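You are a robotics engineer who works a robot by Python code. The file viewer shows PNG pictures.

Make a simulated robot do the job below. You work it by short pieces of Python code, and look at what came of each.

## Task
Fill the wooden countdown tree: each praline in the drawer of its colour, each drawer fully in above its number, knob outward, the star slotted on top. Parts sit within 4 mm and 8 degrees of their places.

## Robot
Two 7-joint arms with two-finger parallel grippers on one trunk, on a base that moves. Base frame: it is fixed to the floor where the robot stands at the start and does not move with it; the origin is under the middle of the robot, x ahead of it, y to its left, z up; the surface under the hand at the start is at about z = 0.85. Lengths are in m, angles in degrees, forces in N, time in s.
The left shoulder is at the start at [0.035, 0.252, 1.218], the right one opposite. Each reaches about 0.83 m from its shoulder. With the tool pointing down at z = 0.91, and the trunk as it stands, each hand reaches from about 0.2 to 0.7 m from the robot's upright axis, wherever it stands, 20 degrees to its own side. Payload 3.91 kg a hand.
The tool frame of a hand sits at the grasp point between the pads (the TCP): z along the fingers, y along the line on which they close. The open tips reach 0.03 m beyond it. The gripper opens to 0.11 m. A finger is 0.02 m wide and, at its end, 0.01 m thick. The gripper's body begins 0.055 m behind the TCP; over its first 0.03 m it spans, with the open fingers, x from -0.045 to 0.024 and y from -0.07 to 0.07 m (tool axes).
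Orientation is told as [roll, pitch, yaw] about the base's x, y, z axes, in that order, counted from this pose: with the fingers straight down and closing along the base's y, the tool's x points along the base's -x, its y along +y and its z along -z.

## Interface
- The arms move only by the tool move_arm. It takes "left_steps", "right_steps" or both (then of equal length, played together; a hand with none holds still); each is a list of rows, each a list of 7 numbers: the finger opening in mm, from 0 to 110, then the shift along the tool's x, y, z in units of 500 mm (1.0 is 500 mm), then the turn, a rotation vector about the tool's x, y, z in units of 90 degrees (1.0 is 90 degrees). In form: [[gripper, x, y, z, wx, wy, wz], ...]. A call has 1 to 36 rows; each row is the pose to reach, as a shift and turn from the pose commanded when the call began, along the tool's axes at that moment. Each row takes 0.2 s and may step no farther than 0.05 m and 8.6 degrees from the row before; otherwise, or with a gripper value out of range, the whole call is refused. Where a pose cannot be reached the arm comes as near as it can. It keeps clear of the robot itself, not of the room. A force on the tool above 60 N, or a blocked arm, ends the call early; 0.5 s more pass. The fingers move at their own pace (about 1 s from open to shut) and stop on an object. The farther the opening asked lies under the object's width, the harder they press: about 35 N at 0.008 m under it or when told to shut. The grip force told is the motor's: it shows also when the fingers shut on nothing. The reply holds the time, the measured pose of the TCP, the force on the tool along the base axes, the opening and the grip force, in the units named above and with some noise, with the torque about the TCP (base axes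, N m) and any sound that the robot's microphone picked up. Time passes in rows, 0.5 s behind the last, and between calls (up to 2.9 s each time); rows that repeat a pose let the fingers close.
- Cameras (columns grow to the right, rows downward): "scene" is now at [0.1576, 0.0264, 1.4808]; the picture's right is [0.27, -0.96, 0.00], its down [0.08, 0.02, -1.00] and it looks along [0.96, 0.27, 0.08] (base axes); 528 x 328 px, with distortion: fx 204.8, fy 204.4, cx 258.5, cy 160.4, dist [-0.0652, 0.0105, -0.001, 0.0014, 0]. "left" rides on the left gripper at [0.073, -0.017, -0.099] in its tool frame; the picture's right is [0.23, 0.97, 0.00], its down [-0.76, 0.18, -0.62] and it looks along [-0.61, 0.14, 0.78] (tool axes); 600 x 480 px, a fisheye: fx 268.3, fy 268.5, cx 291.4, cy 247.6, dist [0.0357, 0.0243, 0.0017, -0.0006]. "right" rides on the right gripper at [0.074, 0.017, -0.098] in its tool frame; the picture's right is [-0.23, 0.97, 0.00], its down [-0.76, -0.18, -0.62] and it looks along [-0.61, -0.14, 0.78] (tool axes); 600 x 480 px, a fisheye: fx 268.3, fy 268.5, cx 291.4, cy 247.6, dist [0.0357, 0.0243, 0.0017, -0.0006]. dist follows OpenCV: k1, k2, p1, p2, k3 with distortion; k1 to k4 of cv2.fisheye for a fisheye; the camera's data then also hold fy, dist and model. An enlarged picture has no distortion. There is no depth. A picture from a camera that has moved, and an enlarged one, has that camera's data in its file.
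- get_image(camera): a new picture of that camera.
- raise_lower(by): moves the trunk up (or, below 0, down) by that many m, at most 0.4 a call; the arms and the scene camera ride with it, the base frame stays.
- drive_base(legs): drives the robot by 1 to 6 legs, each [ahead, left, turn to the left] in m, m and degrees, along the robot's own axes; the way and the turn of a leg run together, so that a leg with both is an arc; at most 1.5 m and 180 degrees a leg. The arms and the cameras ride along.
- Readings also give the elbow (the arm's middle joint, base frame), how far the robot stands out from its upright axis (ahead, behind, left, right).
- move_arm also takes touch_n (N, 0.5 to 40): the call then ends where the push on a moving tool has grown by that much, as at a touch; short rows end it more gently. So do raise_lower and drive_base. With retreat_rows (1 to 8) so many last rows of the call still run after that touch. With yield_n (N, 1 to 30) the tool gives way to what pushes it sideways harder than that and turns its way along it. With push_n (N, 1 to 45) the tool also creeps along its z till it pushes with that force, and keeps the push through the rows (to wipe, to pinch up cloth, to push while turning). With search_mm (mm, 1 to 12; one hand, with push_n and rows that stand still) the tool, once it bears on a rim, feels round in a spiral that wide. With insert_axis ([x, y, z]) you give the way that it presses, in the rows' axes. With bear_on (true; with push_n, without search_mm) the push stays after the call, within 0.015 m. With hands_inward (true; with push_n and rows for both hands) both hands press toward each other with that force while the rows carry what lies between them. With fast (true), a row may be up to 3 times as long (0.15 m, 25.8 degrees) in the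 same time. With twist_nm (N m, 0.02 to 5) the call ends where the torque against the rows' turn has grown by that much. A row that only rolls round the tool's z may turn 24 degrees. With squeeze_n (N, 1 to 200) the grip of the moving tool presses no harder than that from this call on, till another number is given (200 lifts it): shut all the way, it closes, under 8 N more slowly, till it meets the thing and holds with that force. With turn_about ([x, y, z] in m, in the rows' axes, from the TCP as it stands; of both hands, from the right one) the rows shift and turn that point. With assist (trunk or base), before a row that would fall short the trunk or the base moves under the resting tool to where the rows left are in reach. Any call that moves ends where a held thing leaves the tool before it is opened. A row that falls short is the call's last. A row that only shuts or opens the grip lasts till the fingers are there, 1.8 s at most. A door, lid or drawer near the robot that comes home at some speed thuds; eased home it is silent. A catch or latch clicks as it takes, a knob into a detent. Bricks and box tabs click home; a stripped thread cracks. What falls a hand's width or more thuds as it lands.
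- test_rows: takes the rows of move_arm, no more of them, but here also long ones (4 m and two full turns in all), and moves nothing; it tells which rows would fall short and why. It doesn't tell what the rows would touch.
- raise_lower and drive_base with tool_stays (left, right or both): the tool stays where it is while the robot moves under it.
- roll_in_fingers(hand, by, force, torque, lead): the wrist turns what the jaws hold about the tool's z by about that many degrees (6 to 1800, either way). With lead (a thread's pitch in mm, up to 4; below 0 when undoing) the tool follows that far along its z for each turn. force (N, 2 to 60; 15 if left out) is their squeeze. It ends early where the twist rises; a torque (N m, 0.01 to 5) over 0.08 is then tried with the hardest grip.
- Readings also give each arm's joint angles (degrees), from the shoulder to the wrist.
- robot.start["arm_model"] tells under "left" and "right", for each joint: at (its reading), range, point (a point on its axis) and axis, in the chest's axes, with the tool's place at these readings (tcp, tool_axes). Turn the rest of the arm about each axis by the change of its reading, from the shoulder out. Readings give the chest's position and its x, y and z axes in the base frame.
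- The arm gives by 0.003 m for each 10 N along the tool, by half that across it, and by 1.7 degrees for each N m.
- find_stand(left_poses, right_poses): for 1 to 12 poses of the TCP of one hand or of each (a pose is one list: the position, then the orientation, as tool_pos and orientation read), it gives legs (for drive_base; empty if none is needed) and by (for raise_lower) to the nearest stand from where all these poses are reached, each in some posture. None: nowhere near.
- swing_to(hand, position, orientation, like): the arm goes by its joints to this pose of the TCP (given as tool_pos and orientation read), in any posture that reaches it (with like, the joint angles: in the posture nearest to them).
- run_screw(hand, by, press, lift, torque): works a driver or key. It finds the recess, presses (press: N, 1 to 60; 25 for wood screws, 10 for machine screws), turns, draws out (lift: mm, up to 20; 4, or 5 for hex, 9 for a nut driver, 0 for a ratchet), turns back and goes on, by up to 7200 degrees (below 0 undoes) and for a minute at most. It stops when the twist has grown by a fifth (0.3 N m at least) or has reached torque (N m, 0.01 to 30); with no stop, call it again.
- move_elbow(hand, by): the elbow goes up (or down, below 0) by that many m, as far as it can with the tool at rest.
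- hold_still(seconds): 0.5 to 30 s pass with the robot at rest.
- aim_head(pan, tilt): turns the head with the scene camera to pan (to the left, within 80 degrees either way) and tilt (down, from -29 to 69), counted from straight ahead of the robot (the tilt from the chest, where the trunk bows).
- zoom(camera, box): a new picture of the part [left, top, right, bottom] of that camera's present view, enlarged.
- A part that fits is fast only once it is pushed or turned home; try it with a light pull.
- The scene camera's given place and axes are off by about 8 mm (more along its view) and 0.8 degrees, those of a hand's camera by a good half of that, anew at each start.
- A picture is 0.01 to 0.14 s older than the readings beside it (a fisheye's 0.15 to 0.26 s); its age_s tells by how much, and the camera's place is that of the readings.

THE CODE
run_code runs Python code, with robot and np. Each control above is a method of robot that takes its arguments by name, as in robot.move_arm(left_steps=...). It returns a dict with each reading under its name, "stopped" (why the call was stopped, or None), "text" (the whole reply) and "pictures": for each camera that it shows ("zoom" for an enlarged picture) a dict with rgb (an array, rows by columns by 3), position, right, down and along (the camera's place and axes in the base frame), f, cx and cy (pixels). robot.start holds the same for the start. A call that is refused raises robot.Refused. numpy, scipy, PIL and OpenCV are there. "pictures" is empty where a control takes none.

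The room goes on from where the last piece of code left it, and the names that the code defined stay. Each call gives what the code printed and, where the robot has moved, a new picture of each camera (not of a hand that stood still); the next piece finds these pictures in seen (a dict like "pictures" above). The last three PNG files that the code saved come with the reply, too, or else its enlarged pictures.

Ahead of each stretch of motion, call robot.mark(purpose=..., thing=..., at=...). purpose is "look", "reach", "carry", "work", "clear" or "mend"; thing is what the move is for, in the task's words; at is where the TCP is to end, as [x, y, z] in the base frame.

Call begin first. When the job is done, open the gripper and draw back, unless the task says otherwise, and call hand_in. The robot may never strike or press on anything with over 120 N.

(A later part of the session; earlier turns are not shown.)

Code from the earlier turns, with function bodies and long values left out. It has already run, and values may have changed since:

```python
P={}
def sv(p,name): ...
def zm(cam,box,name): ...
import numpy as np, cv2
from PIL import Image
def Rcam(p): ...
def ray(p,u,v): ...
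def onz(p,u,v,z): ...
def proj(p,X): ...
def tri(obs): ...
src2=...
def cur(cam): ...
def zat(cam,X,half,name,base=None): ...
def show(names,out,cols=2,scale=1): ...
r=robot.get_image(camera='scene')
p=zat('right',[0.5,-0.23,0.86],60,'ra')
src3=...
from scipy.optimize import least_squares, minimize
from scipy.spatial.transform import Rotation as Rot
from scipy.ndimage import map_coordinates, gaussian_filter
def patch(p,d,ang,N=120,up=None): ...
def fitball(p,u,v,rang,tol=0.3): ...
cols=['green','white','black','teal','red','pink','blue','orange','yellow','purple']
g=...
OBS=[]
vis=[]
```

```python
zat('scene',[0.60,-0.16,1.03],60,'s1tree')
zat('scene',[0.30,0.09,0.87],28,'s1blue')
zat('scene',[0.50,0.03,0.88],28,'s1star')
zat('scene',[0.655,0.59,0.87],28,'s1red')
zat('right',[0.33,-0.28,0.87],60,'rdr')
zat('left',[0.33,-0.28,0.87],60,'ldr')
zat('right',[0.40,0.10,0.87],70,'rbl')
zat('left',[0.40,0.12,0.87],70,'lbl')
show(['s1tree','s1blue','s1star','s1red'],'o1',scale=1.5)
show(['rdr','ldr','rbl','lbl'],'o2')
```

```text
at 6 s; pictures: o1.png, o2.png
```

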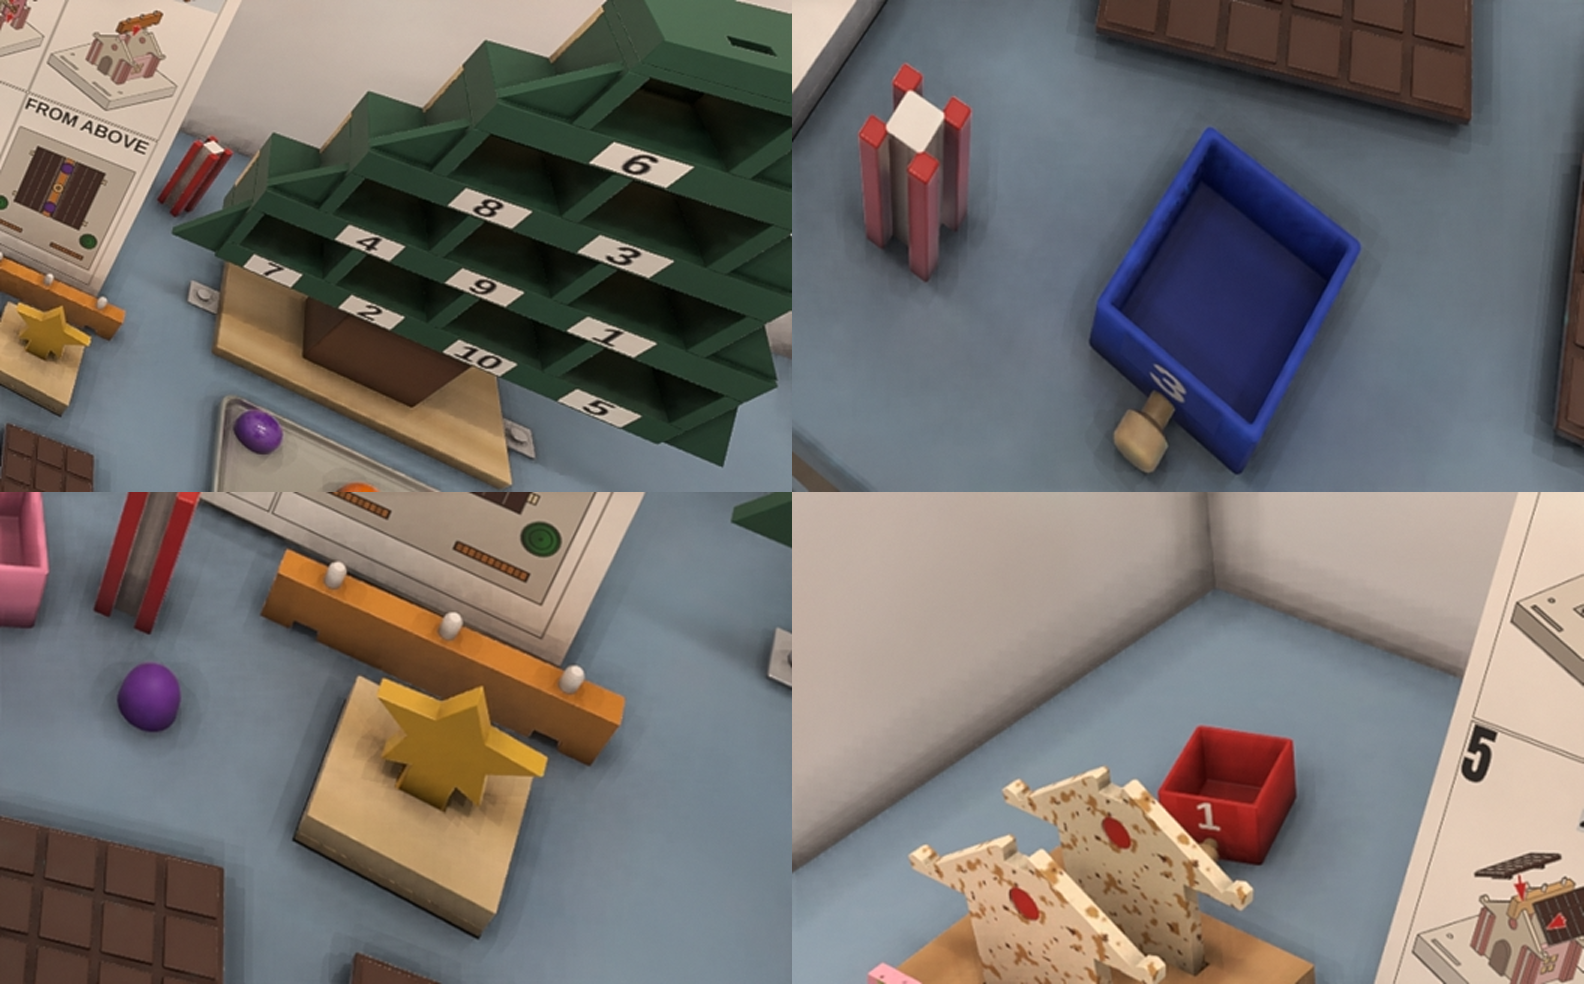

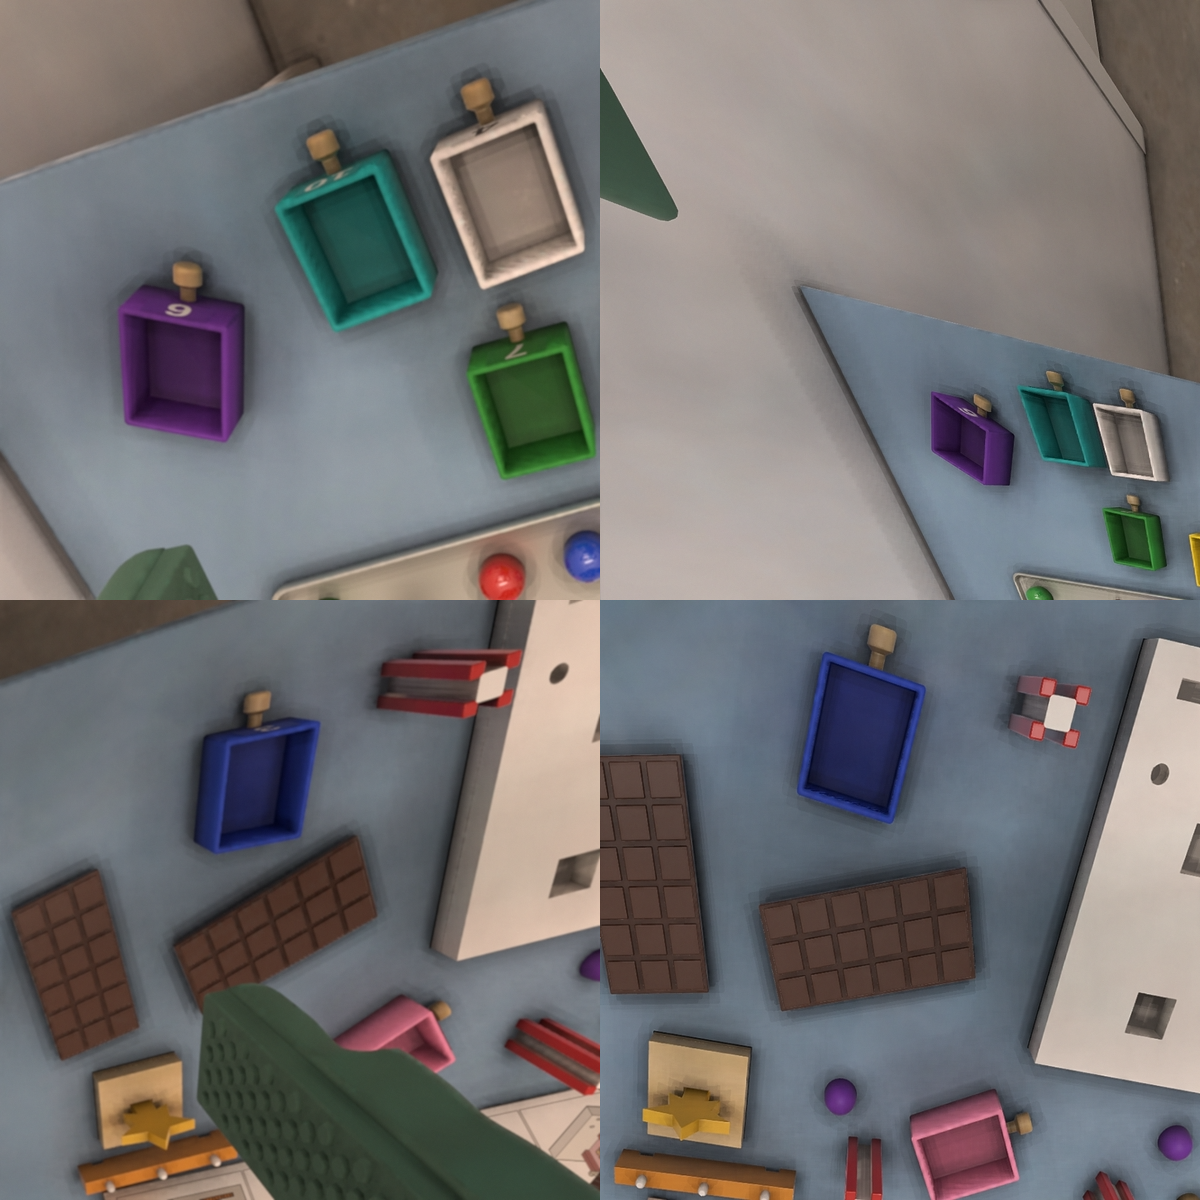

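```python
src4='''
CAL={c:np.zeros(6) for c in('scene','left','right')}
def camof(p):
    return p['cam']
def C(p,cal=None):
    if isinstance(p,str): p=P[p]
    e=(cal or CAL)[p['cam']]; R=Rcam(p); q=dict(p); Rt=R@Rot.from_rotvec(e[3:]).as_matrix()
    q['position']=np.array(p['position'])+R@e[:3]; q['right'],q['down'],q['along']=Rt.T
    return q
FO=[]  # (pic, feature, dir in camera frame, sigma rad)
def addd(n,f,d,s): FO.append((n,f,Rcam(P[n]).T@d,s))
def addp(n,f,u,v,spx=1.5):
    addd(n,f,ray(P[n],u,v)[1],np.hypot(spx/P[n]['f'],0.0004))
FX={}
def BA(zpri={},same=[],verbose=True,extra=None):
    names=sorted({o[1] for o in FO}); 
    names=[f for f in names if len({tuple(np.round(P[o[0]]['position'],2)) for o in FO if o[1]==f})>=2]
    ob=[o for o in FO if o[1] in names]; idx={f:i for i,f in enumerate(names)}; cams=['scene','left','right']
    X0=[]
    for f in names:
        A=np.zeros((3,3));b=np.zeros(3)
        for n,ff,d,s in ob:
            if ff==f:
                q=C(n); dd=Rcam(q)@d; M=np.eye(3)-np.outer(dd,dd);A+=M;b+=M@q['position']
        X0.append(FX.get(f,np.linalg.solve(A,b)))
    Rn=np.array([Rcam(P[o[0]]) for o in ob]); tn=np.array([P[o[0]]['position'] for o in ob]); ci=np.array([cams.index(P[o[0]]['cam']) for o in ob]); fi=np.array([idx[o[1]] for o in ob]); D=np.array([o[2] for o in ob]); sg=np.array([o[3] for o in ob])
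    keys=[tuple(np.round(P[o[0]]['position'],2))+(P[o[0]]['cam'],) for o in ob]; uk=sorted(set(keys)); ki=np.array([uk.index(k) for k in keys]); nk=len(uk)
    pri=np.array([[.006,.006,.009]+[np.radians(.7)]*3,[.004,.004,.005]+[np.radians(.45)]*3,[.004,.004,.005]+[np.radians(.45)]*3])
    vp=np.array([0.0003]*3+[np.radians(0.06)]*3)
    def res(x,raw=False):
        e=x[:18].reshape(3,6); w=x[18:18+6*nk].reshape(nk,6); X=x[18+6*nk:].reshape(-1,3)
        ee=e[ci]+w[ki]
        v=np.einsum('nji,nj->ni',Rn,X[fi]-tn)-ee[:,:3]
        v=Rot.from_rotvec(ee[:,3:]).inv().apply(v); L=np.linalg.norm(v,axis=1); r=v/L[:,None]-D
        if raw: return np.linalg.norm(r,axis=1)*L
        out=[(r/sg[:,None]).ravel(),(e/pri).ravel(),(w/vp).ravel()]
        out.append([(X[idx[f],2]-z)/s for f,(z,s) in zpri.items() if f in idx])
        for grp,s in same:
            zz=np.array([X[idx[f],2] for f in grp if f in idx]); out.append((zz-zz.mean())/s)
        if extra: out.append(extra(dict(zip(cams,e)),{f:X[i] for f,i in idx.items()}))
        return np.concatenate(out)
    x0=np.concatenate([np.concatenate([CAL[c] for c in cams]),np.zeros(6*nk),np.ravel(X0)])
    r=least_squares(res,x0,loss='soft_l1',f_scale=2,x_scale=0.002)
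    cov=np.linalg.inv(r.jac.T@r.jac); sd=np.sqrt(np.diag(cov))
    for i,c in enumerate(cams):
        CAL[c]=r.x[6*i:6*i+6].copy()
        print(c,(CAL[c][:3]*1000).round(1),np.degrees(CAL[c][3:]).round(2),'sd',(sd[6*i:6*i+3]*1000).round(1),np.degrees(sd[6*i+3:6*i+6]).round(2))
    X=r.x[18+6*nk:].reshape(-1,3); rr=res(r.x,True); sx=sd[18+6*nk:].reshape(-1,3)
    for f,i in idx.items():
        FX[f]=X[i].copy()
        if verbose: print(f,X[i],'sd',(sx[i]*1000).round(1),'res',{o[0]:round(float(q)*1000,1) for o,q in zip(ob,rr) if o[1]==f})
    print('rms mm',np.sqrt(np.mean(rr**2))*1000)
    return r
'''
exec(src4)
for n in P:
    if 'cam' not in P[n]:
        pos=P[n]['position']; P[n]['cam']='scene' if pos[0]<0.16 else ('left' if pos[1]>0 else 'right')
for n,c,d,ra in OBS:
    if c not in('white','yellow'): addd(n,'b_'+c,d,0.0006)
def s15(n,f,u,v,ox,oy): addp(n,f,(u-ox+0.5)/1.5-0.5,(v-oy+0.5)/1.5-0.5)
for f,a,b,c,d in [('blueBL',(1211,130),(203,84),(299,836),(891,821)),('blueBR',(1359,246),(313,50),(218,850),(798,793)),('blueFR',(1252,431),(323,195),(214,736),(825,654)),('blueFL',(1102,303),(202,228),(318,723),(924,687))]:
    s15('s1blue',f,*a,792,0); addp('z14',f,*b,3); addp('rbl',f,c[0],c[1]-600,2); addp('lbl',f,d[0]-600,d[1]-600,2)
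for f,a,b,c in [('L6',(641,165),(296,114),None),('L8',(490,208),(270,167),None),('L3',(625,256),(323,156),None),('L4',(370,242),(247,216),(396,389)),('L9',(484,287),(297,204),None),('L1',(611,337),None,None),('L7',(273,272),(226,260),(432,313)),('L2',(372,313),(275,247),(334,332)),('L10',(480,358),(321,235),(240,349)),('L5',(599,408),None,(149,369))]:
    s15('s1tree',f,*a,0,0)
    if b: addp('z10',f,*b)
    if c: addp('z16',f,*c)
addp('z17','L5',273,274);addp('z17','L1',269,313);addp('la','L5',267,579)
for f,a,b,c,d in [('scrL',(204,293),(216,294),(432,256),(524,286)),('scrR',(519,434),None,(150,315),(322,255))]:
    s15('s1tree',f,*a,0,0)
    if b: addp('z10',f,*b)
    addp('z16',f,*c); addp('z17',f,*d)
bs=['b_'+c for c in cols]
r=BA(zpri={'b_red':(0.866,0.01)},same=[(bs,0.0005),(['L7','L2','L10','L5'],0.0005),(['L4','L9','L1'],0.0005),(['L8','L3'],0.0005),(['blueBL','blueBR','blueFL','blueFR'],0.001)])
```

```text
scene [-2.7 -3.4  9.2] [ 0.46  0.05 -1.07] sd [1.9 3.2 2.7] [0.21 0.28 0.24]
left [ 2.5 -3.8 -2.8] [ 0.36 -0.17  0.31] sd [2.6 3.7 3.3] [0.31 0.3  0.28]
right [-4.   3.7  5.1] [-0.48 -0.64 -0.39] sd [3.2 3.4 3.1] [0.31 0.35 0.27]
L1 [ 0.6174 -0.2343  1.0067] sd [8.9 5.7 7.1] res {'s1tree': 1.2, 'z17': 0.7}
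L10 [ 0.6135 -0.2039  0.9519] sd [8.4 4.6 7.1] res {'s1tree': 0.7, 'z10': 0.9, 'z16': 0.2}
L2 [ 0.6114 -0.1462  0.9519] sd [8.3 4.  7.1] res {'s1tree': 0.5, 'z10': 0.6, 'z16': 0.2}
L3 [ 0.6173 -0.2054  1.0614] sd [13.5  6.7  9.6] res {'s1tree': 0.4, 'z10': 0.3}
L4 [ 0.6105 -0.1172  1.0067] sd [8.7 3.7 7.1] res {'s1tree': 0.8, 'z10': 0.4, 'z16': 0.3}
L5 [ 0.618  -0.2622  0.9519] sd [8.4 5.3 7.1] res {'s1tree': 1.0, 'z16': 0.2, 'z17': 1.0, 'la': 0.2}
L6 [ 0.6119 -0.1744  1.1192] sd [16.4  7.  10. ] res {'s1tree': 0.5, 'z10': 0.3}
L7 [ 0.6086 -0.0879  0.9519] sd [8.2 3.5 7.1] res {'s1tree': 1.0, 'z10': 0.4, 'z16': 0.3}
L8 [ 0.6149 -0.1469  1.0614] sd [13.4  5.4  9.6] res {'s1tree': 0.3, 'z10': 0.2}
L9 [ 0.614  -0.175   1.0067] sd [9.2 4.6 7.1] res {'s1tree': 0.2, 'z10': 0.1}
b_black [ 0.5068 -0.3062  0.8721] sd [6.9 5.5 8. ] res {'ra': 0.1, 'la': 0.1, 'sa': 0.1, 'z2': 0.1}
b_blue [ 0.4822 -0.1972  0.8721] sd [6.3 4.  8. ] res {'ra': 0.1, 'la': 0.1, 'sa': 0.2, 'z2': 0.1}
b_green [ 0.4915 -0.3496  0.872 ] sd [6.7 6.1 8.1] res {'ra': 0.1, 'la': 0.1, 'z2': 0.1}
b_orange [ 0.5262 -0.1841  0.872 ] sd [7. 4. 8.] res {'ra': 0.1, 'la': 0.2, 'sa': 0.2, 'z2': 0.1}
b_pink [ 0.5443 -0.235   0.8722] sd [7.3 4.7 8. ] res {'ra': 0.1, 'la': 0.2, 'sa': 0.1, 'z2': 0.4}
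b_purple [ 0.5389 -0.1223  0.872 ] sd [7.1 3.5 8. ] res {'ra': 0.3, 'la': 0.1, 'sa': 0.2, 'z2': 0.0}
b_red [ 0.4855 -0.2461  0.8721] sd [6.4 4.6 8. ] res {'ra': 0.1, 'la': 0.1, 'sa': 0.1, 'z2': 0.1}
b_teal [ 0.5541 -0.2901  0.8721] sd [7.6 5.5 8. ] res {'ra': 0.1, 'la': 0.0, 'sa': 0.1, 'z2': 0.3}
blueBL [0.334  0.1024 0.8944] sd [4.2 2.4 8. ] res {'s1blue': 0.3, 'z14': 0.6, 'rbl': 1.0, 'lbl': 0.3}
blueBR [0.332  0.0555 0.8945] sd [4.1 2.1 8. ] res {'s1blue': 0.4, 'z14': 0.4, 'rbl': 2.2, 'lbl': 0.8}
blueFL [0.2795 0.1046 0.8945] sd [3.4 2.3 8. ] res {'s1blue': 0.2, 'z14': 0.3, 'rbl': 0.7, 'lbl': 0.7}
blueFR [0.2772 0.0579 0.8939] sd [3.3 1.9 8. ] res {'s1blue': 1.4, 'z14': 2.0, 'rbl': 6.9, 'lbl': 0.2}
scrL [ 0.6413 -0.0739  0.8626] sd [9.6 3.7 9.4] res {'s1tree': 2.2, 'z10': 1.3, 'z16': 0.7, 'z17': 0.7}
scrR [ 0.6465 -0.2718  0.8679] sd [9.9 6.  9.5] res {'s1tree': 1.9, 'z16': 0.2, 'z17': 0.7}
rms mm 1.0191006166794074
at 6 s; pictures: none, as the robot has not moved
```

```python
src5='''
R00=np.array([[-1,0,0],[0,1,0],[0,0,-1.]]).T
def ori2R(o): return Rot.from_euler('xyz',o,degrees=True).as_matrix()@R00
def R2ori(R): return Rot.from_matrix(R@R00.T).as_euler('xyz',degrees=True)
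def HR(yaw,tilt,roll=0):
    # heading yaw, fingers tilted forward by tilt
    return (Rot.from_euler('z',yaw,degrees=True)*Rot.from_euler('x',roll,degrees=True)*Rot.from_euler('y',-tilt,degrees=True)).as_matrix()@R00
AM=robot.start['arm_model']
def fk(hand,q,full=False):
    m=AM[hand]; R=np.eye(3); t=np.zeros(3); pts=[]
    for i in range(7):
        a=np.array(m['axis'][i]); a=a/np.linalg.norm(a); p=np.array(m['point'][i]); pts.append(R@p+t)
        Ri=Rot.from_rotvec(a*np.radians(q[i]-m['at'][i])).as_matrix(); t=R@(p-Ri@p)+t; R=R@Ri
    T=np.array(m['tool_axes']).T
    return (R@np.array(m['tcp'])+t, R@T, np.array(pts))
'''
exec(src5)
print(HR(0,40), R2ori(HR(0,40)))
cp=np.array(robot.start['chest position']); ca=np.array(robot.start['chest axes']).T
p,R,pts=fk('right',robot.start['right_joint angles']); print(cp+ca@p, ca@R, cp+pts@ca.T)
def rows_to(p0,R0,targets,g):
    return [[g]+list(R0.T@(np.array(p)-p0)/0.5)+list(Rot.from_matrix(R0.T@R).as_rotvec(degrees=True)/90) for p,R in targets]
p0=np.array(robot.start['right_tool_pos']);Rr=ori2R(robot.start['right_orientation'])
t=robot.test_rows(right_steps=rows_to(p0,Rr,[([0.45,-0.25,1.0],HR(0,35)),([0.5,-0.33,0.89],HR(0,35)),([0.25,-0.21,0.89],HR(0,35)),([0.58,-0.175,1.16],HR(3,35)),([0.25,0.08,0.89],HR(0,35))],60))
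print(t)
print(robot.find_stand(left_poses=[[0.66,0.58,0.90,0,0,0]]))
```

```text
[[-0.766   0.      0.6428]
 [ 0.      1.      0.    ]
 [-0.6428  0.     -0.766 ]] [  0. -40.   0.]
[ 0.2582 -0.1492  1.3066] [[-1.     -0.0017  0.0009]
 [-0.0017  1.     -0.0005]
 [-0.0009 -0.0006 -1.    ]] [[ 0.034  -0.1824  1.2198]
 [ 0.034  -0.2524  1.2198]
 [ 0.1105 -0.308   1.2519]
 [ 0.2956 -0.4166  1.3473]
 [ 0.2993 -0.3336  1.4078]
 [ 0.258  -0.149   1.4966]
 [ 0.258  -0.1491  1.4416]]
{'stopped': None, 'text': 'right hand would fall short: row 3, 4 (row 3: joint 4, 5 at its end (1 is at the shoulder); short by 0.106 m and 1.0 degrees; another posture of the arm reaches the last pose; with assist the robot looks for a place from which the rows are in reach)', 'right hand would fall short': 'row 3, 4 (row 3: joint 4, 5 at its end (1 is at the shoulder); short by 0.106 m and 1.0 degrees; another posture of the arm reaches the last pose; with assist the robot looks for a place from which the rows are in reach)', 'pictures': {}}
{'stopped': None, 'text': 'legs: [[0.15, 0.075, 0.0]]\nby: -0.1', 'legs': [[0.15, 0.075, 0.0]], 'by': -0.1, 'pictures': {}}
at 6 s; pictures: scene
```

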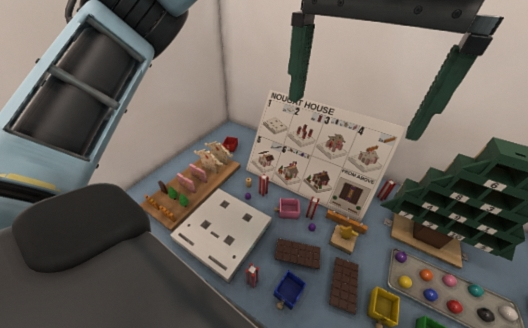

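```python
robot.mark(purpose="reach", thing="pralines and drawers", at=[0.21,0.022,1.306])
r=robot.drive_base(legs=[[-0.05,0.17,0]])
print(r['text'])
r=robot.aim_head(pan=-38,tilt=38)
LAST=r
```

```text
time_s: 8.1
left_tool_pos: [0.3024, 0.2626, 1.3213]
left_orientation: [0.0, 0.0, 0.0]
left_ft_force: [0.2, 1.0, -0.5]
left_ft_torque: [-0.03, 0.03, -0.04]
left_grip_width: 0.1098
left_grasp_force: 0.1
left_joint angles: [134.1, 24.8, -70.5, 99.4, -57.5, 113.9, -94.0]
left_elbow: [0.2587, 0.5333, 1.3711]
right_tool_pos: [0.2097, 0.0198, 1.3061]
right_orientation: [0.0, 0.0, -0.2]
right_ft_force: [0.4, 0.2, -0.8]
right_ft_torque: [0.01, 0.01, -0.02]
right_grip_width: 0.1099
right_grasp_force: 0.0
right_joint angles: [129.4, 33.8, -57.1, 120.4, -46.6, 115.1, -77.5]
right_elbow: [0.2477, -0.2474, 1.3466]
trunk travel left (down, up): [-0.473, 0.041]
robot x, y, heading: [-0.0518, 0.1714, 0.0]
stands out: [0.405, 0.28, 0.437, 0.491]
chest position: [-0.0334, 0.1673, 1.2251]
chest axes: [[0.9582, -0.0017, -0.286], [0.0016, 1.0, -0.0003], [0.286, -0.0001, 0.9582]]
head pan, tilt: [35.0, 42.1]
at 11 s; pictures: scene, right, left
```

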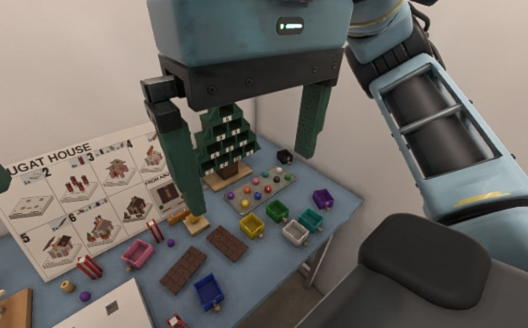

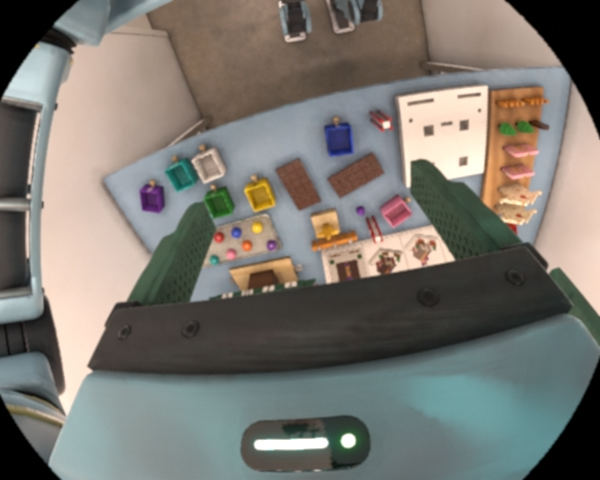

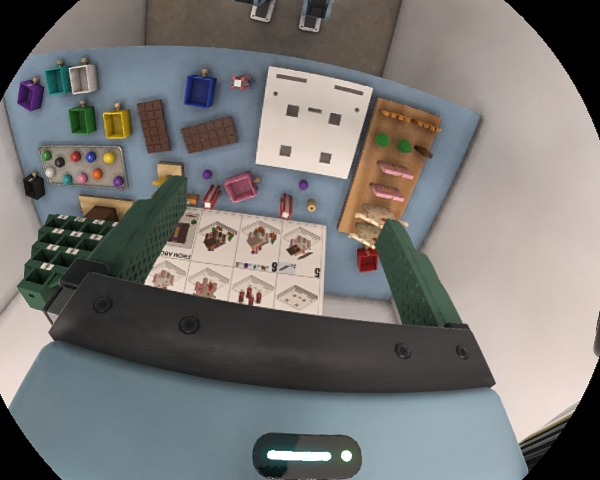

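```python
src6='''
def full(cam,name):
    p=cur(cam); p['cam']=cam; P[name]=p; return p
def zx(cam,X,half,name):
    b=cur(cam); b['cam']=cam
    return zat(cam,X,half,name,base=C(b))
def ballobs(cam,tag,which,rad=0.0138,add=True,maxshift=0.004):
    vis=[]; b=cur(cam); b['cam']=cam; bc=C(b)
    for c in which:
        X=FX['b_'+c]; dist=np.linalg.norm(X-bc['position']); 
        half=max(b['rgb'].shape[0]/12,2.6*rad/dist*b['f'])
        n=f'{tag}_{c}'; p=zat(cam,X,half,n,base=bc)
        uv=proj(C(p),X)[0]
        d,ra,vv=fitball(p,*uv,rad/dist*0.98); vis.append(vv)
        e=np.linalg.norm(d-ray(p,*uv)[1])*dist; dia=np.sin(ra)*dist*2
        ok=e<maxshift and abs(dia-2*rad)<0.0012
        print(n,'shift mm',round(e*1000,1),'dia',round(dia*1000,1),ok)
        if add and ok: addd(n,'b_'+c,d,np.hypot(0.0004,0.00015/dist))
    return vis
'''
exec(src6)
good=['green','black','teal','red','pink','blue','orange','purple']
vis=ballobs('scene','s2',good,maxshift=0.008)+ballobs('left','l2',good,maxshift=0.008)+ballobs('right','r2',['teal','red','pink','blue','orange','purple'],maxshift=0.008)
show(vis,'o1',cols=8)
zx('left',[0.50,0.22,0.87],40,'l2pink'); zx('left',[0.655,0.58,0.87],45,'l2red')
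zx('scene',[0.61,-0.175,1.03],45,'s2tree'); zx('scene',[0.36,-0.25,0.87],35,'s2dr')
show(['l2pink','l2red'],'o2'); show(['s2tree','s2dr'],'o3',scale=1.5)
```

```text
s2_green shift mm 2.0 dia 27.3 True
s2_black shift mm 2.3 dia 27.2 True
s2_teal shift mm 2.2 dia 27.7 True
s2_red shift mm 2.2 dia 27.6 True
s2_pink shift mm 2.4 dia 28.2 True
s2_blue shift mm 2.4 dia 27.4 True
s2_orange shift mm 2.4 dia 27.6 True
s2_purple shift mm 2.5 dia 27.2 True
l2_green shift mm 3.5 dia 27.4 True
l2_black shift mm 3.6 dia 27.4 True
l2_teal shift mm 3.2 dia 28.0 True
l2_red shift mm 3.5 dia 27.7 True
l2_pink shift mm 3.5 dia 28.2 True
l2_blue shift mm 3.5 dia 27.8 True
l2_orange shift mm 3.4 dia 27.9 True
l2_purple shift mm 3.3 dia 27.2 True
r2_teal shift mm 0.8 dia 28.1 True
r2_red shift mm 1.3 dia 27.7 True
r2_pink shift mm 1.0 dia 28.5 True
r2_blue shift mm 1.5 dia 27.5 True
r2_orange shift mm 1.2 dia 27.9 True
r2_purple shift mm 1.0 dia 27.3 True
at 11 s; pictures: o1.png, o2.png, o3.png
```

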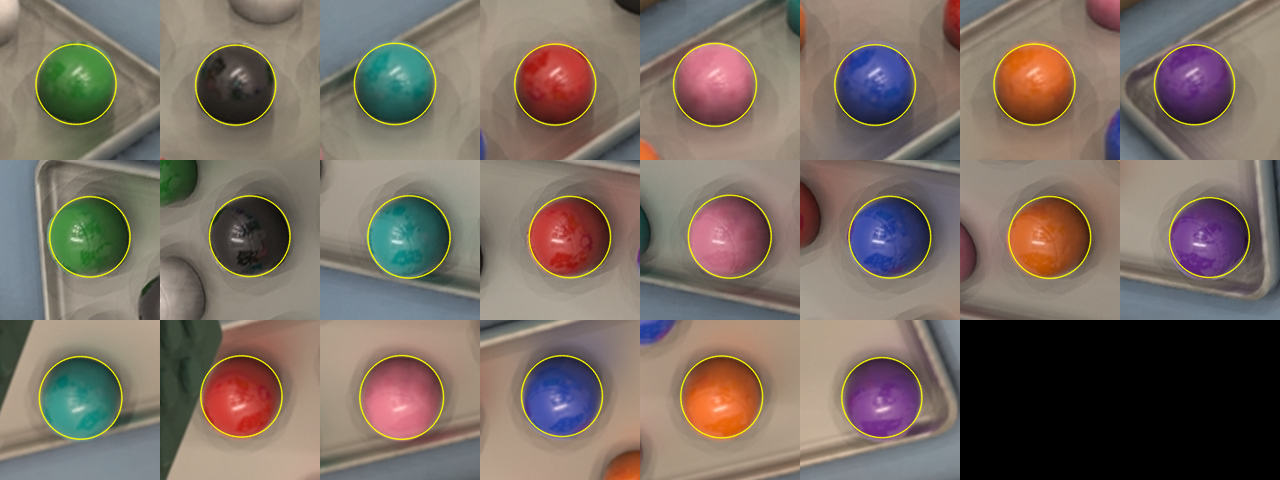

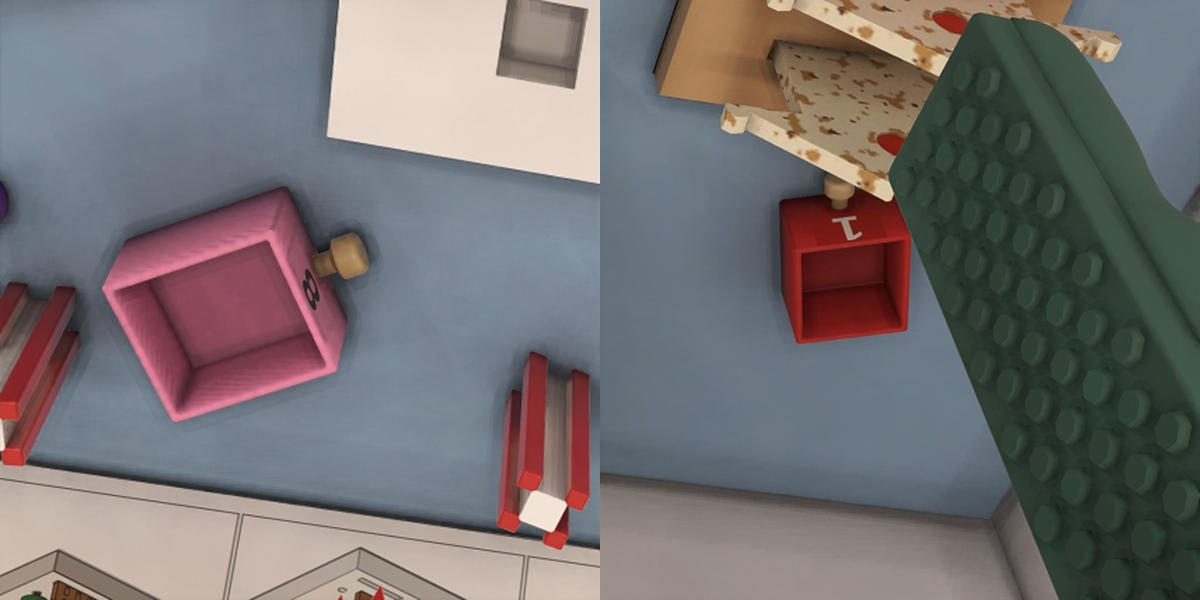

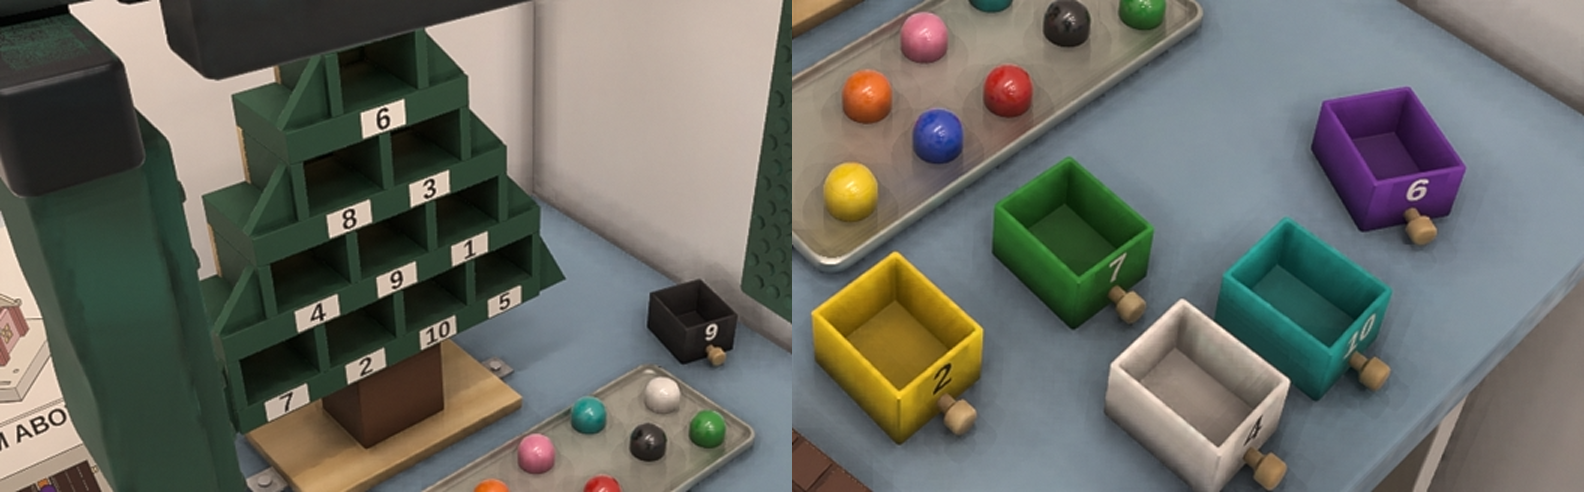

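```python
for f,a in [('L6',(383,118)),('L8',(349,219)),('L3',(429,188)),('L4',(317,314)),('L9',(396,280)),('L1',(469,249)),('L7',(287,403)),('L2',(365,366)),('L10',(437,333)),('L5',(504,302))]: s15('s2tree',f,*a,0,0)
FO[:]=[o for o in FO if not(o[0]=='rbl' and o[1]=='blueFR')]
SAME=[(bs,0.0005),(['L7','L2','L10','L5'],0.0005),(['L4','L9','L1'],0.0005),(['L8','L3'],0.0005),(['blueBL','blueBR','blueFL','blueFR'],0.001)]
r=BA(zpri={'b_red':(0.866,0.01)},same=SAME)
zx('left',[0.62,-0.175,1.03],70,'l2tree'); zx('left',[0.36,-0.25,0.87],50,'l2dr');zx('right',[0.34,-0.25,0.87],60,'r2dr');zx('right',[0.31,0.08,0.87],40,'r2blue');zx('left',[0.31,0.08,0.87],40,'l2blue');zx('scene',[0.31,0.08,0.87],28,'s2blue')
zx('scene',[0.57,-0.43,0.87],28,'s2black');zx('left',[0.57,-0.43,0.87],40,'l2black');zx('scene',[0.50,0.22,0.87],28,'s2pink');zx('right',[0.50,0.22,0.87],40,'r2pink')
show(['l2tree','l2dr','r2dr','l2black'],'o2')
```

```text
scene [-2.5 -4.4 10.4] [ 0.46 -0.01 -1.09] sd [1.6 2.9 2.4] [0.14 0.2  0.16]
left [ 3.4 -2.  -1.3] [ 0.31 -0.17  0.16] sd [1.9 2.9 2.9] [0.23 0.2  0.19]
right [-7.   5.4  6.4] [-0.49 -0.42 -0.46] sd [2.6 3.1 2.8] [0.25 0.23 0.19]
L1 [ 0.6267 -0.2373  0.9997] sd [3.9 3.3 4.3] res {'s1tree': 0.6, 'z17': 1.4, 's2tree': 1.0}
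L10 [ 0.6233 -0.2065  0.9438] sd [3.2 2.5 4. ] res {'s1tree': 0.5, 'z10': 1.3, 'z16': 0.3, 's2tree': 1.0}
L2 [ 0.6211 -0.1478  0.9438] sd [3.1 2.3 4. ] res {'s1tree': 0.6, 'z10': 1.1, 'z16': 0.2, 's2tree': 0.7}
L3 [ 0.6274 -0.2085  1.0553] sd [7.4 4.2 5.8] res {'s1tree': 0.1, 'z10': 0.4, 's2tree': 0.2}
L4 [ 0.6199 -0.1184  0.9997] sd [3.7 2.3 4.3] res {'s1tree': 0.9, 'z10': 0.6, 'z16': 0.3, 's2tree': 0.3}
L5 [ 0.6275 -0.266   0.9438] sd [3.1 2.7 4. ] res {'s1tree': 0.6, 'z16': 0.1, 'z17': 1.4, 'la': 0.3, 's2tree': 1.3}
L6 [ 0.6214 -0.1769  1.1147] sd [9.5 4.7 6.3] res {'s1tree': 0.2, 'z10': 0.7, 's2tree': 0.5}
L7 [ 0.6179 -0.0886  0.9438] sd [3.1 2.2 4. ] res {'s1tree': 1.2, 'z10': 0.5, 'z16': 0.5, 's2tree': 0.4}
L8 [ 0.6244 -0.1491  1.0553] sd [7.3 3.5 5.8] res {'s1tree': 0.4, 'z10': 0.4, 's2tree': 0.2}
L9 [ 0.6235 -0.1774  0.9997] sd [4.2 2.9 4.3] res {'s1tree': 0.2, 'z10': 0.2, 's2tree': 0.3}
b_black [ 0.5134 -0.3102  0.8645] sd [2.4 2.4 3.8] res {'ra': 0.1, 'la': 0.1, 'sa': 0.2, 'z2': 0.1, 's2_black': 0.2, 'l2_black': 0.1}
b_blue [ 0.4884 -0.1997  0.8644] sd [2.1 2.  3.7] res {'ra': 0.0, 'la': 0.1, 'sa': 0.1, 'z2': 0.1, 's2_blue': 0.0, 'l2_blue': 0.0, 'r2_blue': 0.2}
b_green [ 0.4981 -0.3543  0.8644] sd [2.4 2.5 3.8] res {'ra': 0.1, 'la': 0.2, 'z2': 0.1, 's2_green': 0.1, 'l2_green': 0.1}
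b_orange [ 0.5331 -0.1863  0.8644] sd [2.2 2.1 3.7] res {'ra': 0.1, 'la': 0.1, 'sa': 0.2, 'z2': 0.1, 's2_orange': 0.1, 'l2_orange': 0.1, 'r2_orange': 0.1}
b_pink [ 0.5515 -0.2379  0.8645] sd [2.4 2.2 3.8] res {'ra': 0.1, 'la': 0.2, 'sa': 0.1, 'z2': 0.4, 's2_pink': 0.1, 'l2_pink': 0.1, 'r2_pink': 0.2}
b_purple [ 0.5459 -0.1237  0.8645] sd [2.2 2.  3.7] res {'ra': 0.2, 'la': 0.3, 'sa': 0.2, 'z2': 0.0, 's2_purple': 0.0, 'l2_purple': 0.1, 'r2_purple': 0.2}
b_red [ 0.4918 -0.2493  0.8644] sd [2.2 2.1 3.7] res {'ra': 0.1, 'la': 0.1, 'sa': 0.1, 'z2': 0.0, 's2_red': 0.1, 'l2_red': 0.1, 'r2_red': 0.1}
b_teal [ 0.5615 -0.2938  0.8646] sd [2.5 2.4 3.8] res {'ra': 0.1, 'la': 0.0, 'sa': 0.1, 'z2': 0.4, 's2_teal': 0.1, 'l2_teal': 0.1, 'r2_teal': 0.1}
blueBL [0.3371 0.1037 0.8894] sd [1.7 1.5 4.4] res {'s1blue': 0.2, 'z14': 0.4, 'rbl': 0.5, 'lbl': 0.4}
blueBR [0.3351 0.0563 0.8895] sd [1.7 1.4 4.4] res {'s1blue': 0.3, 'z14': 0.6, 'rbl': 1.5, 'lbl': 0.9}
blueFL [0.282  0.1059 0.8895] sd [1.5 1.4 4.4] res {'s1blue': 0.1, 'z14': 0.3, 'rbl': 0.4, 'lbl': 0.6}
blueFR [0.2801 0.0593 0.8895] sd [1.5 1.3 4.4] res {'s1blue': 0.7, 'z14': 2.8, 'lbl': 0.6}
scrL [ 0.6493 -0.0742  0.8554] sd [4.5 2.4 5.9] res {'s1tree': 2.2, 'z10': 1.3, 'z16': 0.7, 'z17': 0.8}
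scrR [ 0.6551 -0.2749  0.8605] sd [5.  3.3 6.2] res {'s1tree': 1.8, 'z16': 0.2, 'z17': 0.7}
rms mm 0.625304753827973
at 11 s; pictures: o2.png
```

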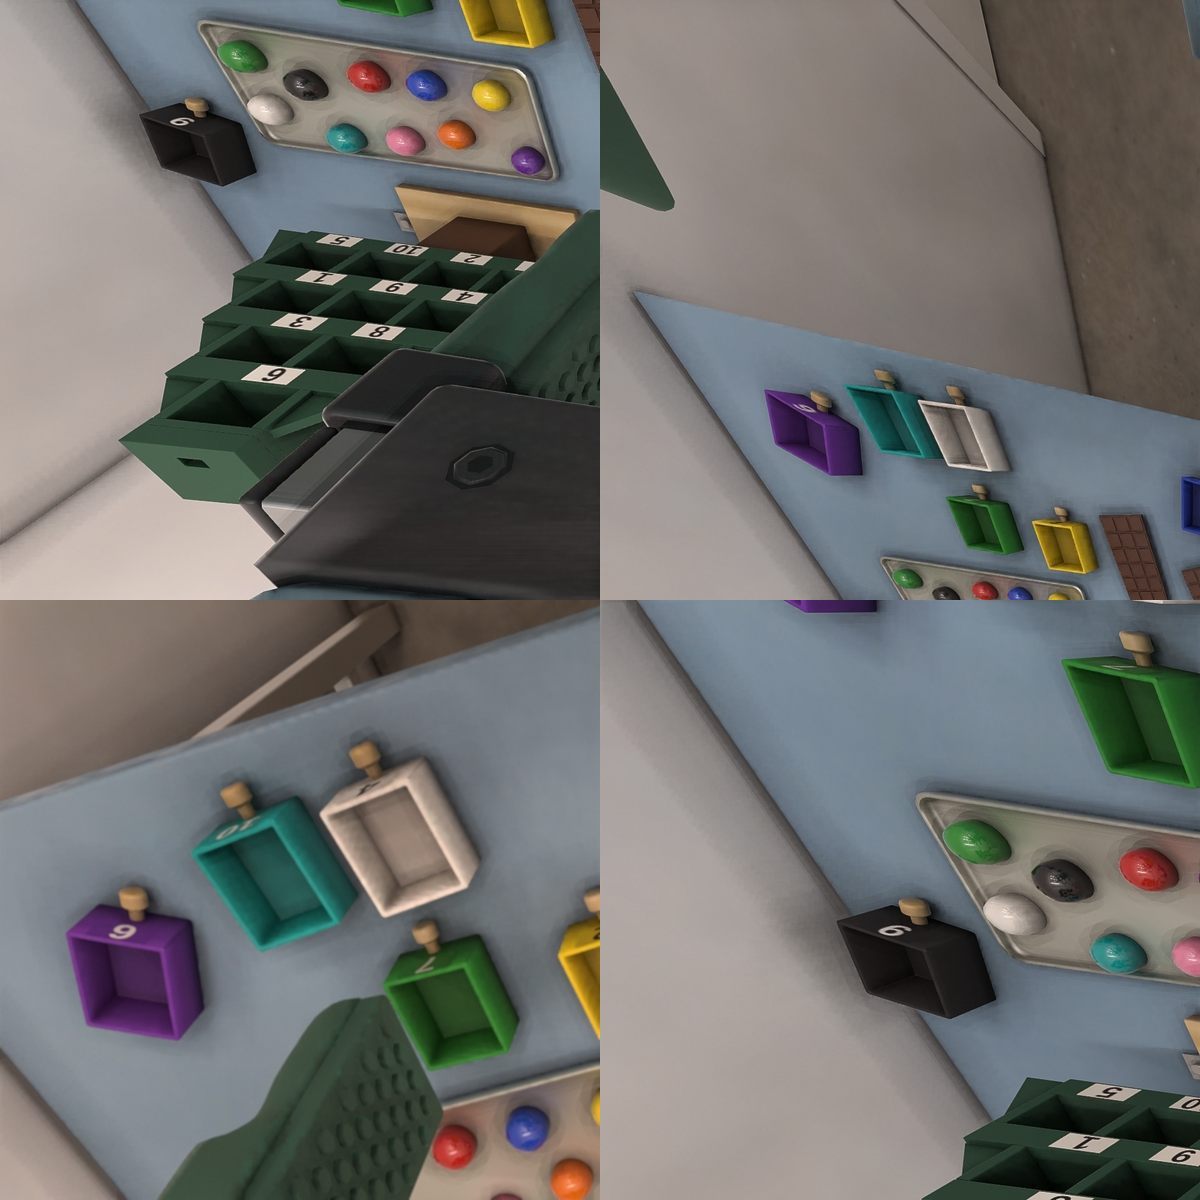

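```python
src7='''
from scipy.spatial import ConvexHull
_sd=np.array([[x,y,z] for x in(0,.41,1) for y in (0,.41,1) for z in (0,.41,1) if max(x,y,z)==1]);_sd/=np.linalg.norm(_sd,axis=1)[:,None]
def rbox(lo,hi,r):
    lo=np.array(lo)+r;hi=np.array(hi)-r
    return np.concatenate([np.where(np.array(s)>0,hi,lo)+r*_sd*np.array(s) for s in [(a,b,c) for a in(-1,1) for b in(-1,1) for c in(-1,1)]])
def rcyl(x0,x1,R,zc,r=0.0012,n=24):
    t=np.linspace(0,2*np.pi,n,endpoint=False); o=[]
    for x,q in((x0,R-r),(x0+.3*r,R-.3*r),(x0+r,R),(x1-r,R),(x1-.3*r,R-.3*r),(x1,R-r)): o.append(np.stack([np.full(n,x),q*np.cos(t),zc+q*np.sin(t)],1))
    return np.concatenate(o)
DIM=dict(W=.049,L=.057,H=.038,kz=.014,kR=.0075,k0=.008,k1=.02)
# drawer frame: origin at the bottom middle of the front face, x into the drawer
def dparts(T,D):
    R,t=T
    return [rbox([0,-D['W']/2,0],[D['L'],D['W']/2,D['H']],.0012)@R.T+t, rcyl(-D['k1'],-D['k0'],D['kR'],D['kz'])@R.T+t]
def Rz(a): return Rot.from_euler('z',a,degrees=True).as_matrix()
_LAB={}
def labim(n):
    k=(n,id(P[n]['rgb']))
    if k not in _LAB:
        l=cv2.cvtColor(P[n]['rgb'].astype(np.float32)/255,cv2.COLOR_RGB2LAB); l[...,1:]*=1.5
        _LAB[k]=gaussian_filter(l,(1,1,0))
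    return _LAB[k]
def edgefind(n,uv,nr,rng):
    l=labim(n); s=np.arange(-rng-1,rng+1.01,0.5)
    X=uv[:,0,None]+nr[:,0,None]*s;Y=uv[:,1,None]+nr[:,1,None]*s
    tg=np.stack([-nr[:,1],nr[:,0]],1)
    v=sum(np.stack([map_coordinates(l[...,k],[Y+j*tg[:,1,None],X+j*tg[:,0,None]],order=1,mode='nearest') for k in range(3)],2) for j in(-1.5,0,1.5))/3
    gm=np.linalg.norm(v[:,4:]-v[:,:-4],axis=2); s=s[2:-2]
    i=np.argmax(gm*np.exp(-.5*(s/(rng*.9))**2),1); ii=np.clip(i,1,len(s)-2); k=np.arange(len(i))
    a,b,c=gm[k,ii-1],gm[k,ii],gm[k,ii+1]; off=s[ii]+np.clip(0.5*(a-c)/np.minimum(a-2*b+c,-1e-6),-1,1)*.5
    H,W=l.shape[:2]; ok=(i==ii)&(uv[:,0]>4)&(uv[:,0]<W-5)&(uv[:,1]>4)&(uv[:,1]<H-5)
    return off,b,ok
def silfit(model,x0,jobs,rngs=(.004,.002,.001,.001),prior=None,thr=3,mask=None,xs=0.001):
    # model(x)->dict key->points (convex part) ; jobs: list of (pic,key)
    x=np.array(x0,float); cams={n:C(n) for n,k in jobs}
    for rg in rngs:
        M=model(x); data=[]
        for n,k in jobs:
            q=cams[n]; pts=M[k]; uv=proj(q,pts); h=ConvexHull(uv).vertices
            cen=pts.mean(0); mpp=None
            a=uv[h];b=uv[np.roll(h,-1)];Ls=np.linalg.norm(b-a,axis=1); cum=np.r_[0,np.cumsum(Ls)]
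            s=np.linspace(0,cum[-1],int(np.clip(cum[-1]/5,24,80)),endpoint=False); j=np.searchsorted(cum,s,'right')-1; w=(s-cum[j])/Ls[j]
            i0=h[j];i1=np.roll(h,-1)[j]; X=pts[i0]*(1-w[:,None])+pts[i1]*w[:,None]; u=proj(q,X)
            t=(b-a)[j]/Ls[j,None]; nr=np.stack([t[:,1],-t[:,0]],1)
            dd=cen-q['position']; e1=np.cross(dd,[.1,.2,1]);e1/=np.linalg.norm(e1);e2=np.cross(dd,e1);e2/=np.linalg.norm(e2)
            J=proj(q,[cen+.001*e1,cen+.001*e2])-proj(q,cen); mpp=.001/np.sqrt(abs(np.linalg.det(J)))
            off,gs,ok=edgefind(n,u,nr,max(rg/mpp,2)); ok&=gs>thr
            if mask: ok&=mask(n,k,u,X)
            data.append((n,k,i0[ok],i1[ok],w[ok],nr[ok],(u+nr*off[:,None])[ok],mpp))
        def res(x):
            M=model(x); o=[]
            for n,k,i0,i1,w,nr,tg,mpp in data:
                if len(w)==0: continue
                X=M[k][i0]*(1-w[:,None])+M[k][i1]*w[:,None]
                o.append(((proj(cams[n],X)-tg)*nr).sum(1)*mpp*1000)
            if prior: o.append(prior(x))
            return np.concatenate(o)
        r=least_squares(res,x,loss='cauchy',f_scale=max(.35,rg*250),x_scale=xs); x=r.x
    return x,np.median(abs(r.fun))
def overlay(n,parts,crop=None,size=300,lines=()):
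    q=C(n); im=P[n]['rgb']; 
    alluv=np.concatenate([proj(q,p) for p in list(parts)+list(lines)])
    if crop:
        c=(alluv.min(0)+alluv.max(0))/2; h=(alluv.max(0)-alluv.min(0)).max()/2*crop; s=size/(2*h); o=c-h
        im=cv2.warpAffine(im,np.array([[s,0,-o[0]*s],[0,s,-o[1]*s]]),(size,size),flags=cv2.INTER_CUBIC)
    else: s=1;o=np.zeros(2); im=im.copy()
    for p in parts:
        uv=(proj(q,p)-o)*s; h=ConvexHull(uv).vertices
        cv2.polylines(im,[(uv[h]*16).astype(np.int32)],True,(255,255,0),1,cv2.LINE_AA,4)
    for p in lines:
        uv=(proj(q,p)-o)*s
        cv2.polylines(im,[(uv*16).astype(np.int32)],False,(255,60,255),1,cv2.LINE_AA,4)
    return im
'''
exec(src7)
ZT=0.851
def init(n,kn,FL,FR,BL):
    a,b,c=[onz(C(n),*u,0.8885) for u in (FL,FR,BL)]; m=(a+b)/2; d=c-a
    return [m[0],m[1],np.degrees(np.arctan2(d[1],d[0]))]
def s15p(u,v,ox,oy): return ((u-ox+0.5)/1.5-0.5,(v-oy+0.5)/1.5-0.5)
DP={}
DP['yellow']=init('s2dr',0,s15p(902,402,792,0),s15p(981,330,792,0),s15p(814,318,792,0))
DP['green']=init('s2dr',0,s15p(1079,286,792,0),s15p(1152,229,792,0),s15p(994,207,792,0))
DP['white']=init('s2dr',0,s15p(1216,460,792,0),s15p(1288,383,792,0),s15p(1111,369,792,0))
DP['teal']=init('s2dr',0,s15p(1329,358,792,0),s15p(1389,292,792,0),s15p(1224,281,792,0))
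DP['purple']=init('s2dr',0,s15p(1375,187,792,0),s15p(1464,170,792,0),s15p(1322,101,792,0))
DP['black']=init('s2tree',0,s15p(686,326,0,0),s15p(735,314,0,0),s15p(650,290,0,0))
DP['blue']=[0.281,0.0826,-2.7]
DP['pink']=init('l2pink',0,(337,371),(275,231),(176,419))
DP['red']=init('l2red',0,(311,237),(197,247),(307,330))
print({k:np.round(v,3) for k,v in DP.items()})
J={'yellow':['s2dr','l2dr','z12','la'],'green':['s2dr','l2dr','z11','la','ra','rdr'],'white':['s2dr','z11','z18','rdr','r2dr'],'teal':['s2dr','z11','rdr','r2dr','l2dr'],'purple':['s2dr','z11','rdr','r2dr','l2dr','ldr'],'black':['s2black','l2black','z17','z10'],'blue':['s1blue','z14','rbl','lbl','r2blue','l2blue','s2blue'],'pink':['l2pink','s2pink','r2pink','z13','z21'],'red':['l2red','s1red','z15']}
ks=list(J); dk=['W','L','H','kz','kR','k0','k1']
def model(x):
    D=dict(zip(dk,x[1:8])); o={}
    for i,k in enumerate(ks):
        a=x[8+3*i:11+3*i]; o[k],o[k+'K']=dparts((Rz(a[2]*1000),np.array([a[0],a[1],x[0]])),D)
    return o
x0=[ZT]+[DIM[k] for k in dk]+[v for k in ks for v in (DP[k][0],DP[k][1],DP[k][2]/1000)]
jobs=[(n,k+s) for k in ks for n in J[k] for s in ('','K')]
x,e=silfit(model,x0,jobs,rngs=(.003,.002,.0015,.001))
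print(e,x[:8]); ZT=x[0]; DIM.update(zip(dk,x[1:8]))
for i,k in enumerate(ks): DP[k]=[x[8+3*i],x[9+3*i],x[10+3*i]*1000]; print(k,np.round(DP[k],4))
M=model(x)
show([overlay(n,[M[k],M[k+'K']],1.25,260) for k in ks for n in J[k][:4]][:35],'o1',cols=7)
```

```text
{'yellow': array([ 0.367, -0.11 ,  6.806]), 'green': array([ 0.365, -0.206,  2.194]), 'white': array([ 0.271, -0.195,  5.509]), 'teal': array([ 0.275, -0.267,  7.182]), 'purple': array([  0.311,  -0.356, -24.185]), 'black': array([  0.573,  -0.427, -10.534]), 'blue': array([ 0.281,  0.083, -2.7  ]), 'pink': array([  0.489,   0.22 , -59.367]), 'red': array([ 0.617,  0.547, 22.696])}
0.2922782668097662 [0.852  0.0495 0.0575 0.0362 0.0102 0.0062 0.008  0.0159]
yellow [ 0.3687 -0.1106  5.6104]
green [ 0.3655 -0.208   2.4518]
white [ 0.2718 -0.1978  6.5429]
teal [ 0.2753 -0.2694  6.2965]
purple [  0.3117  -0.3577 -24.1423]
black [  0.5703  -0.4258 -11.6889]
blue [ 0.2803  0.0828 -2.3544]
pink [  0.4896   0.2191 -58.2821]
red [ 0.6173  0.5466 22.9089]
at 11 s; pictures: o1.png
```

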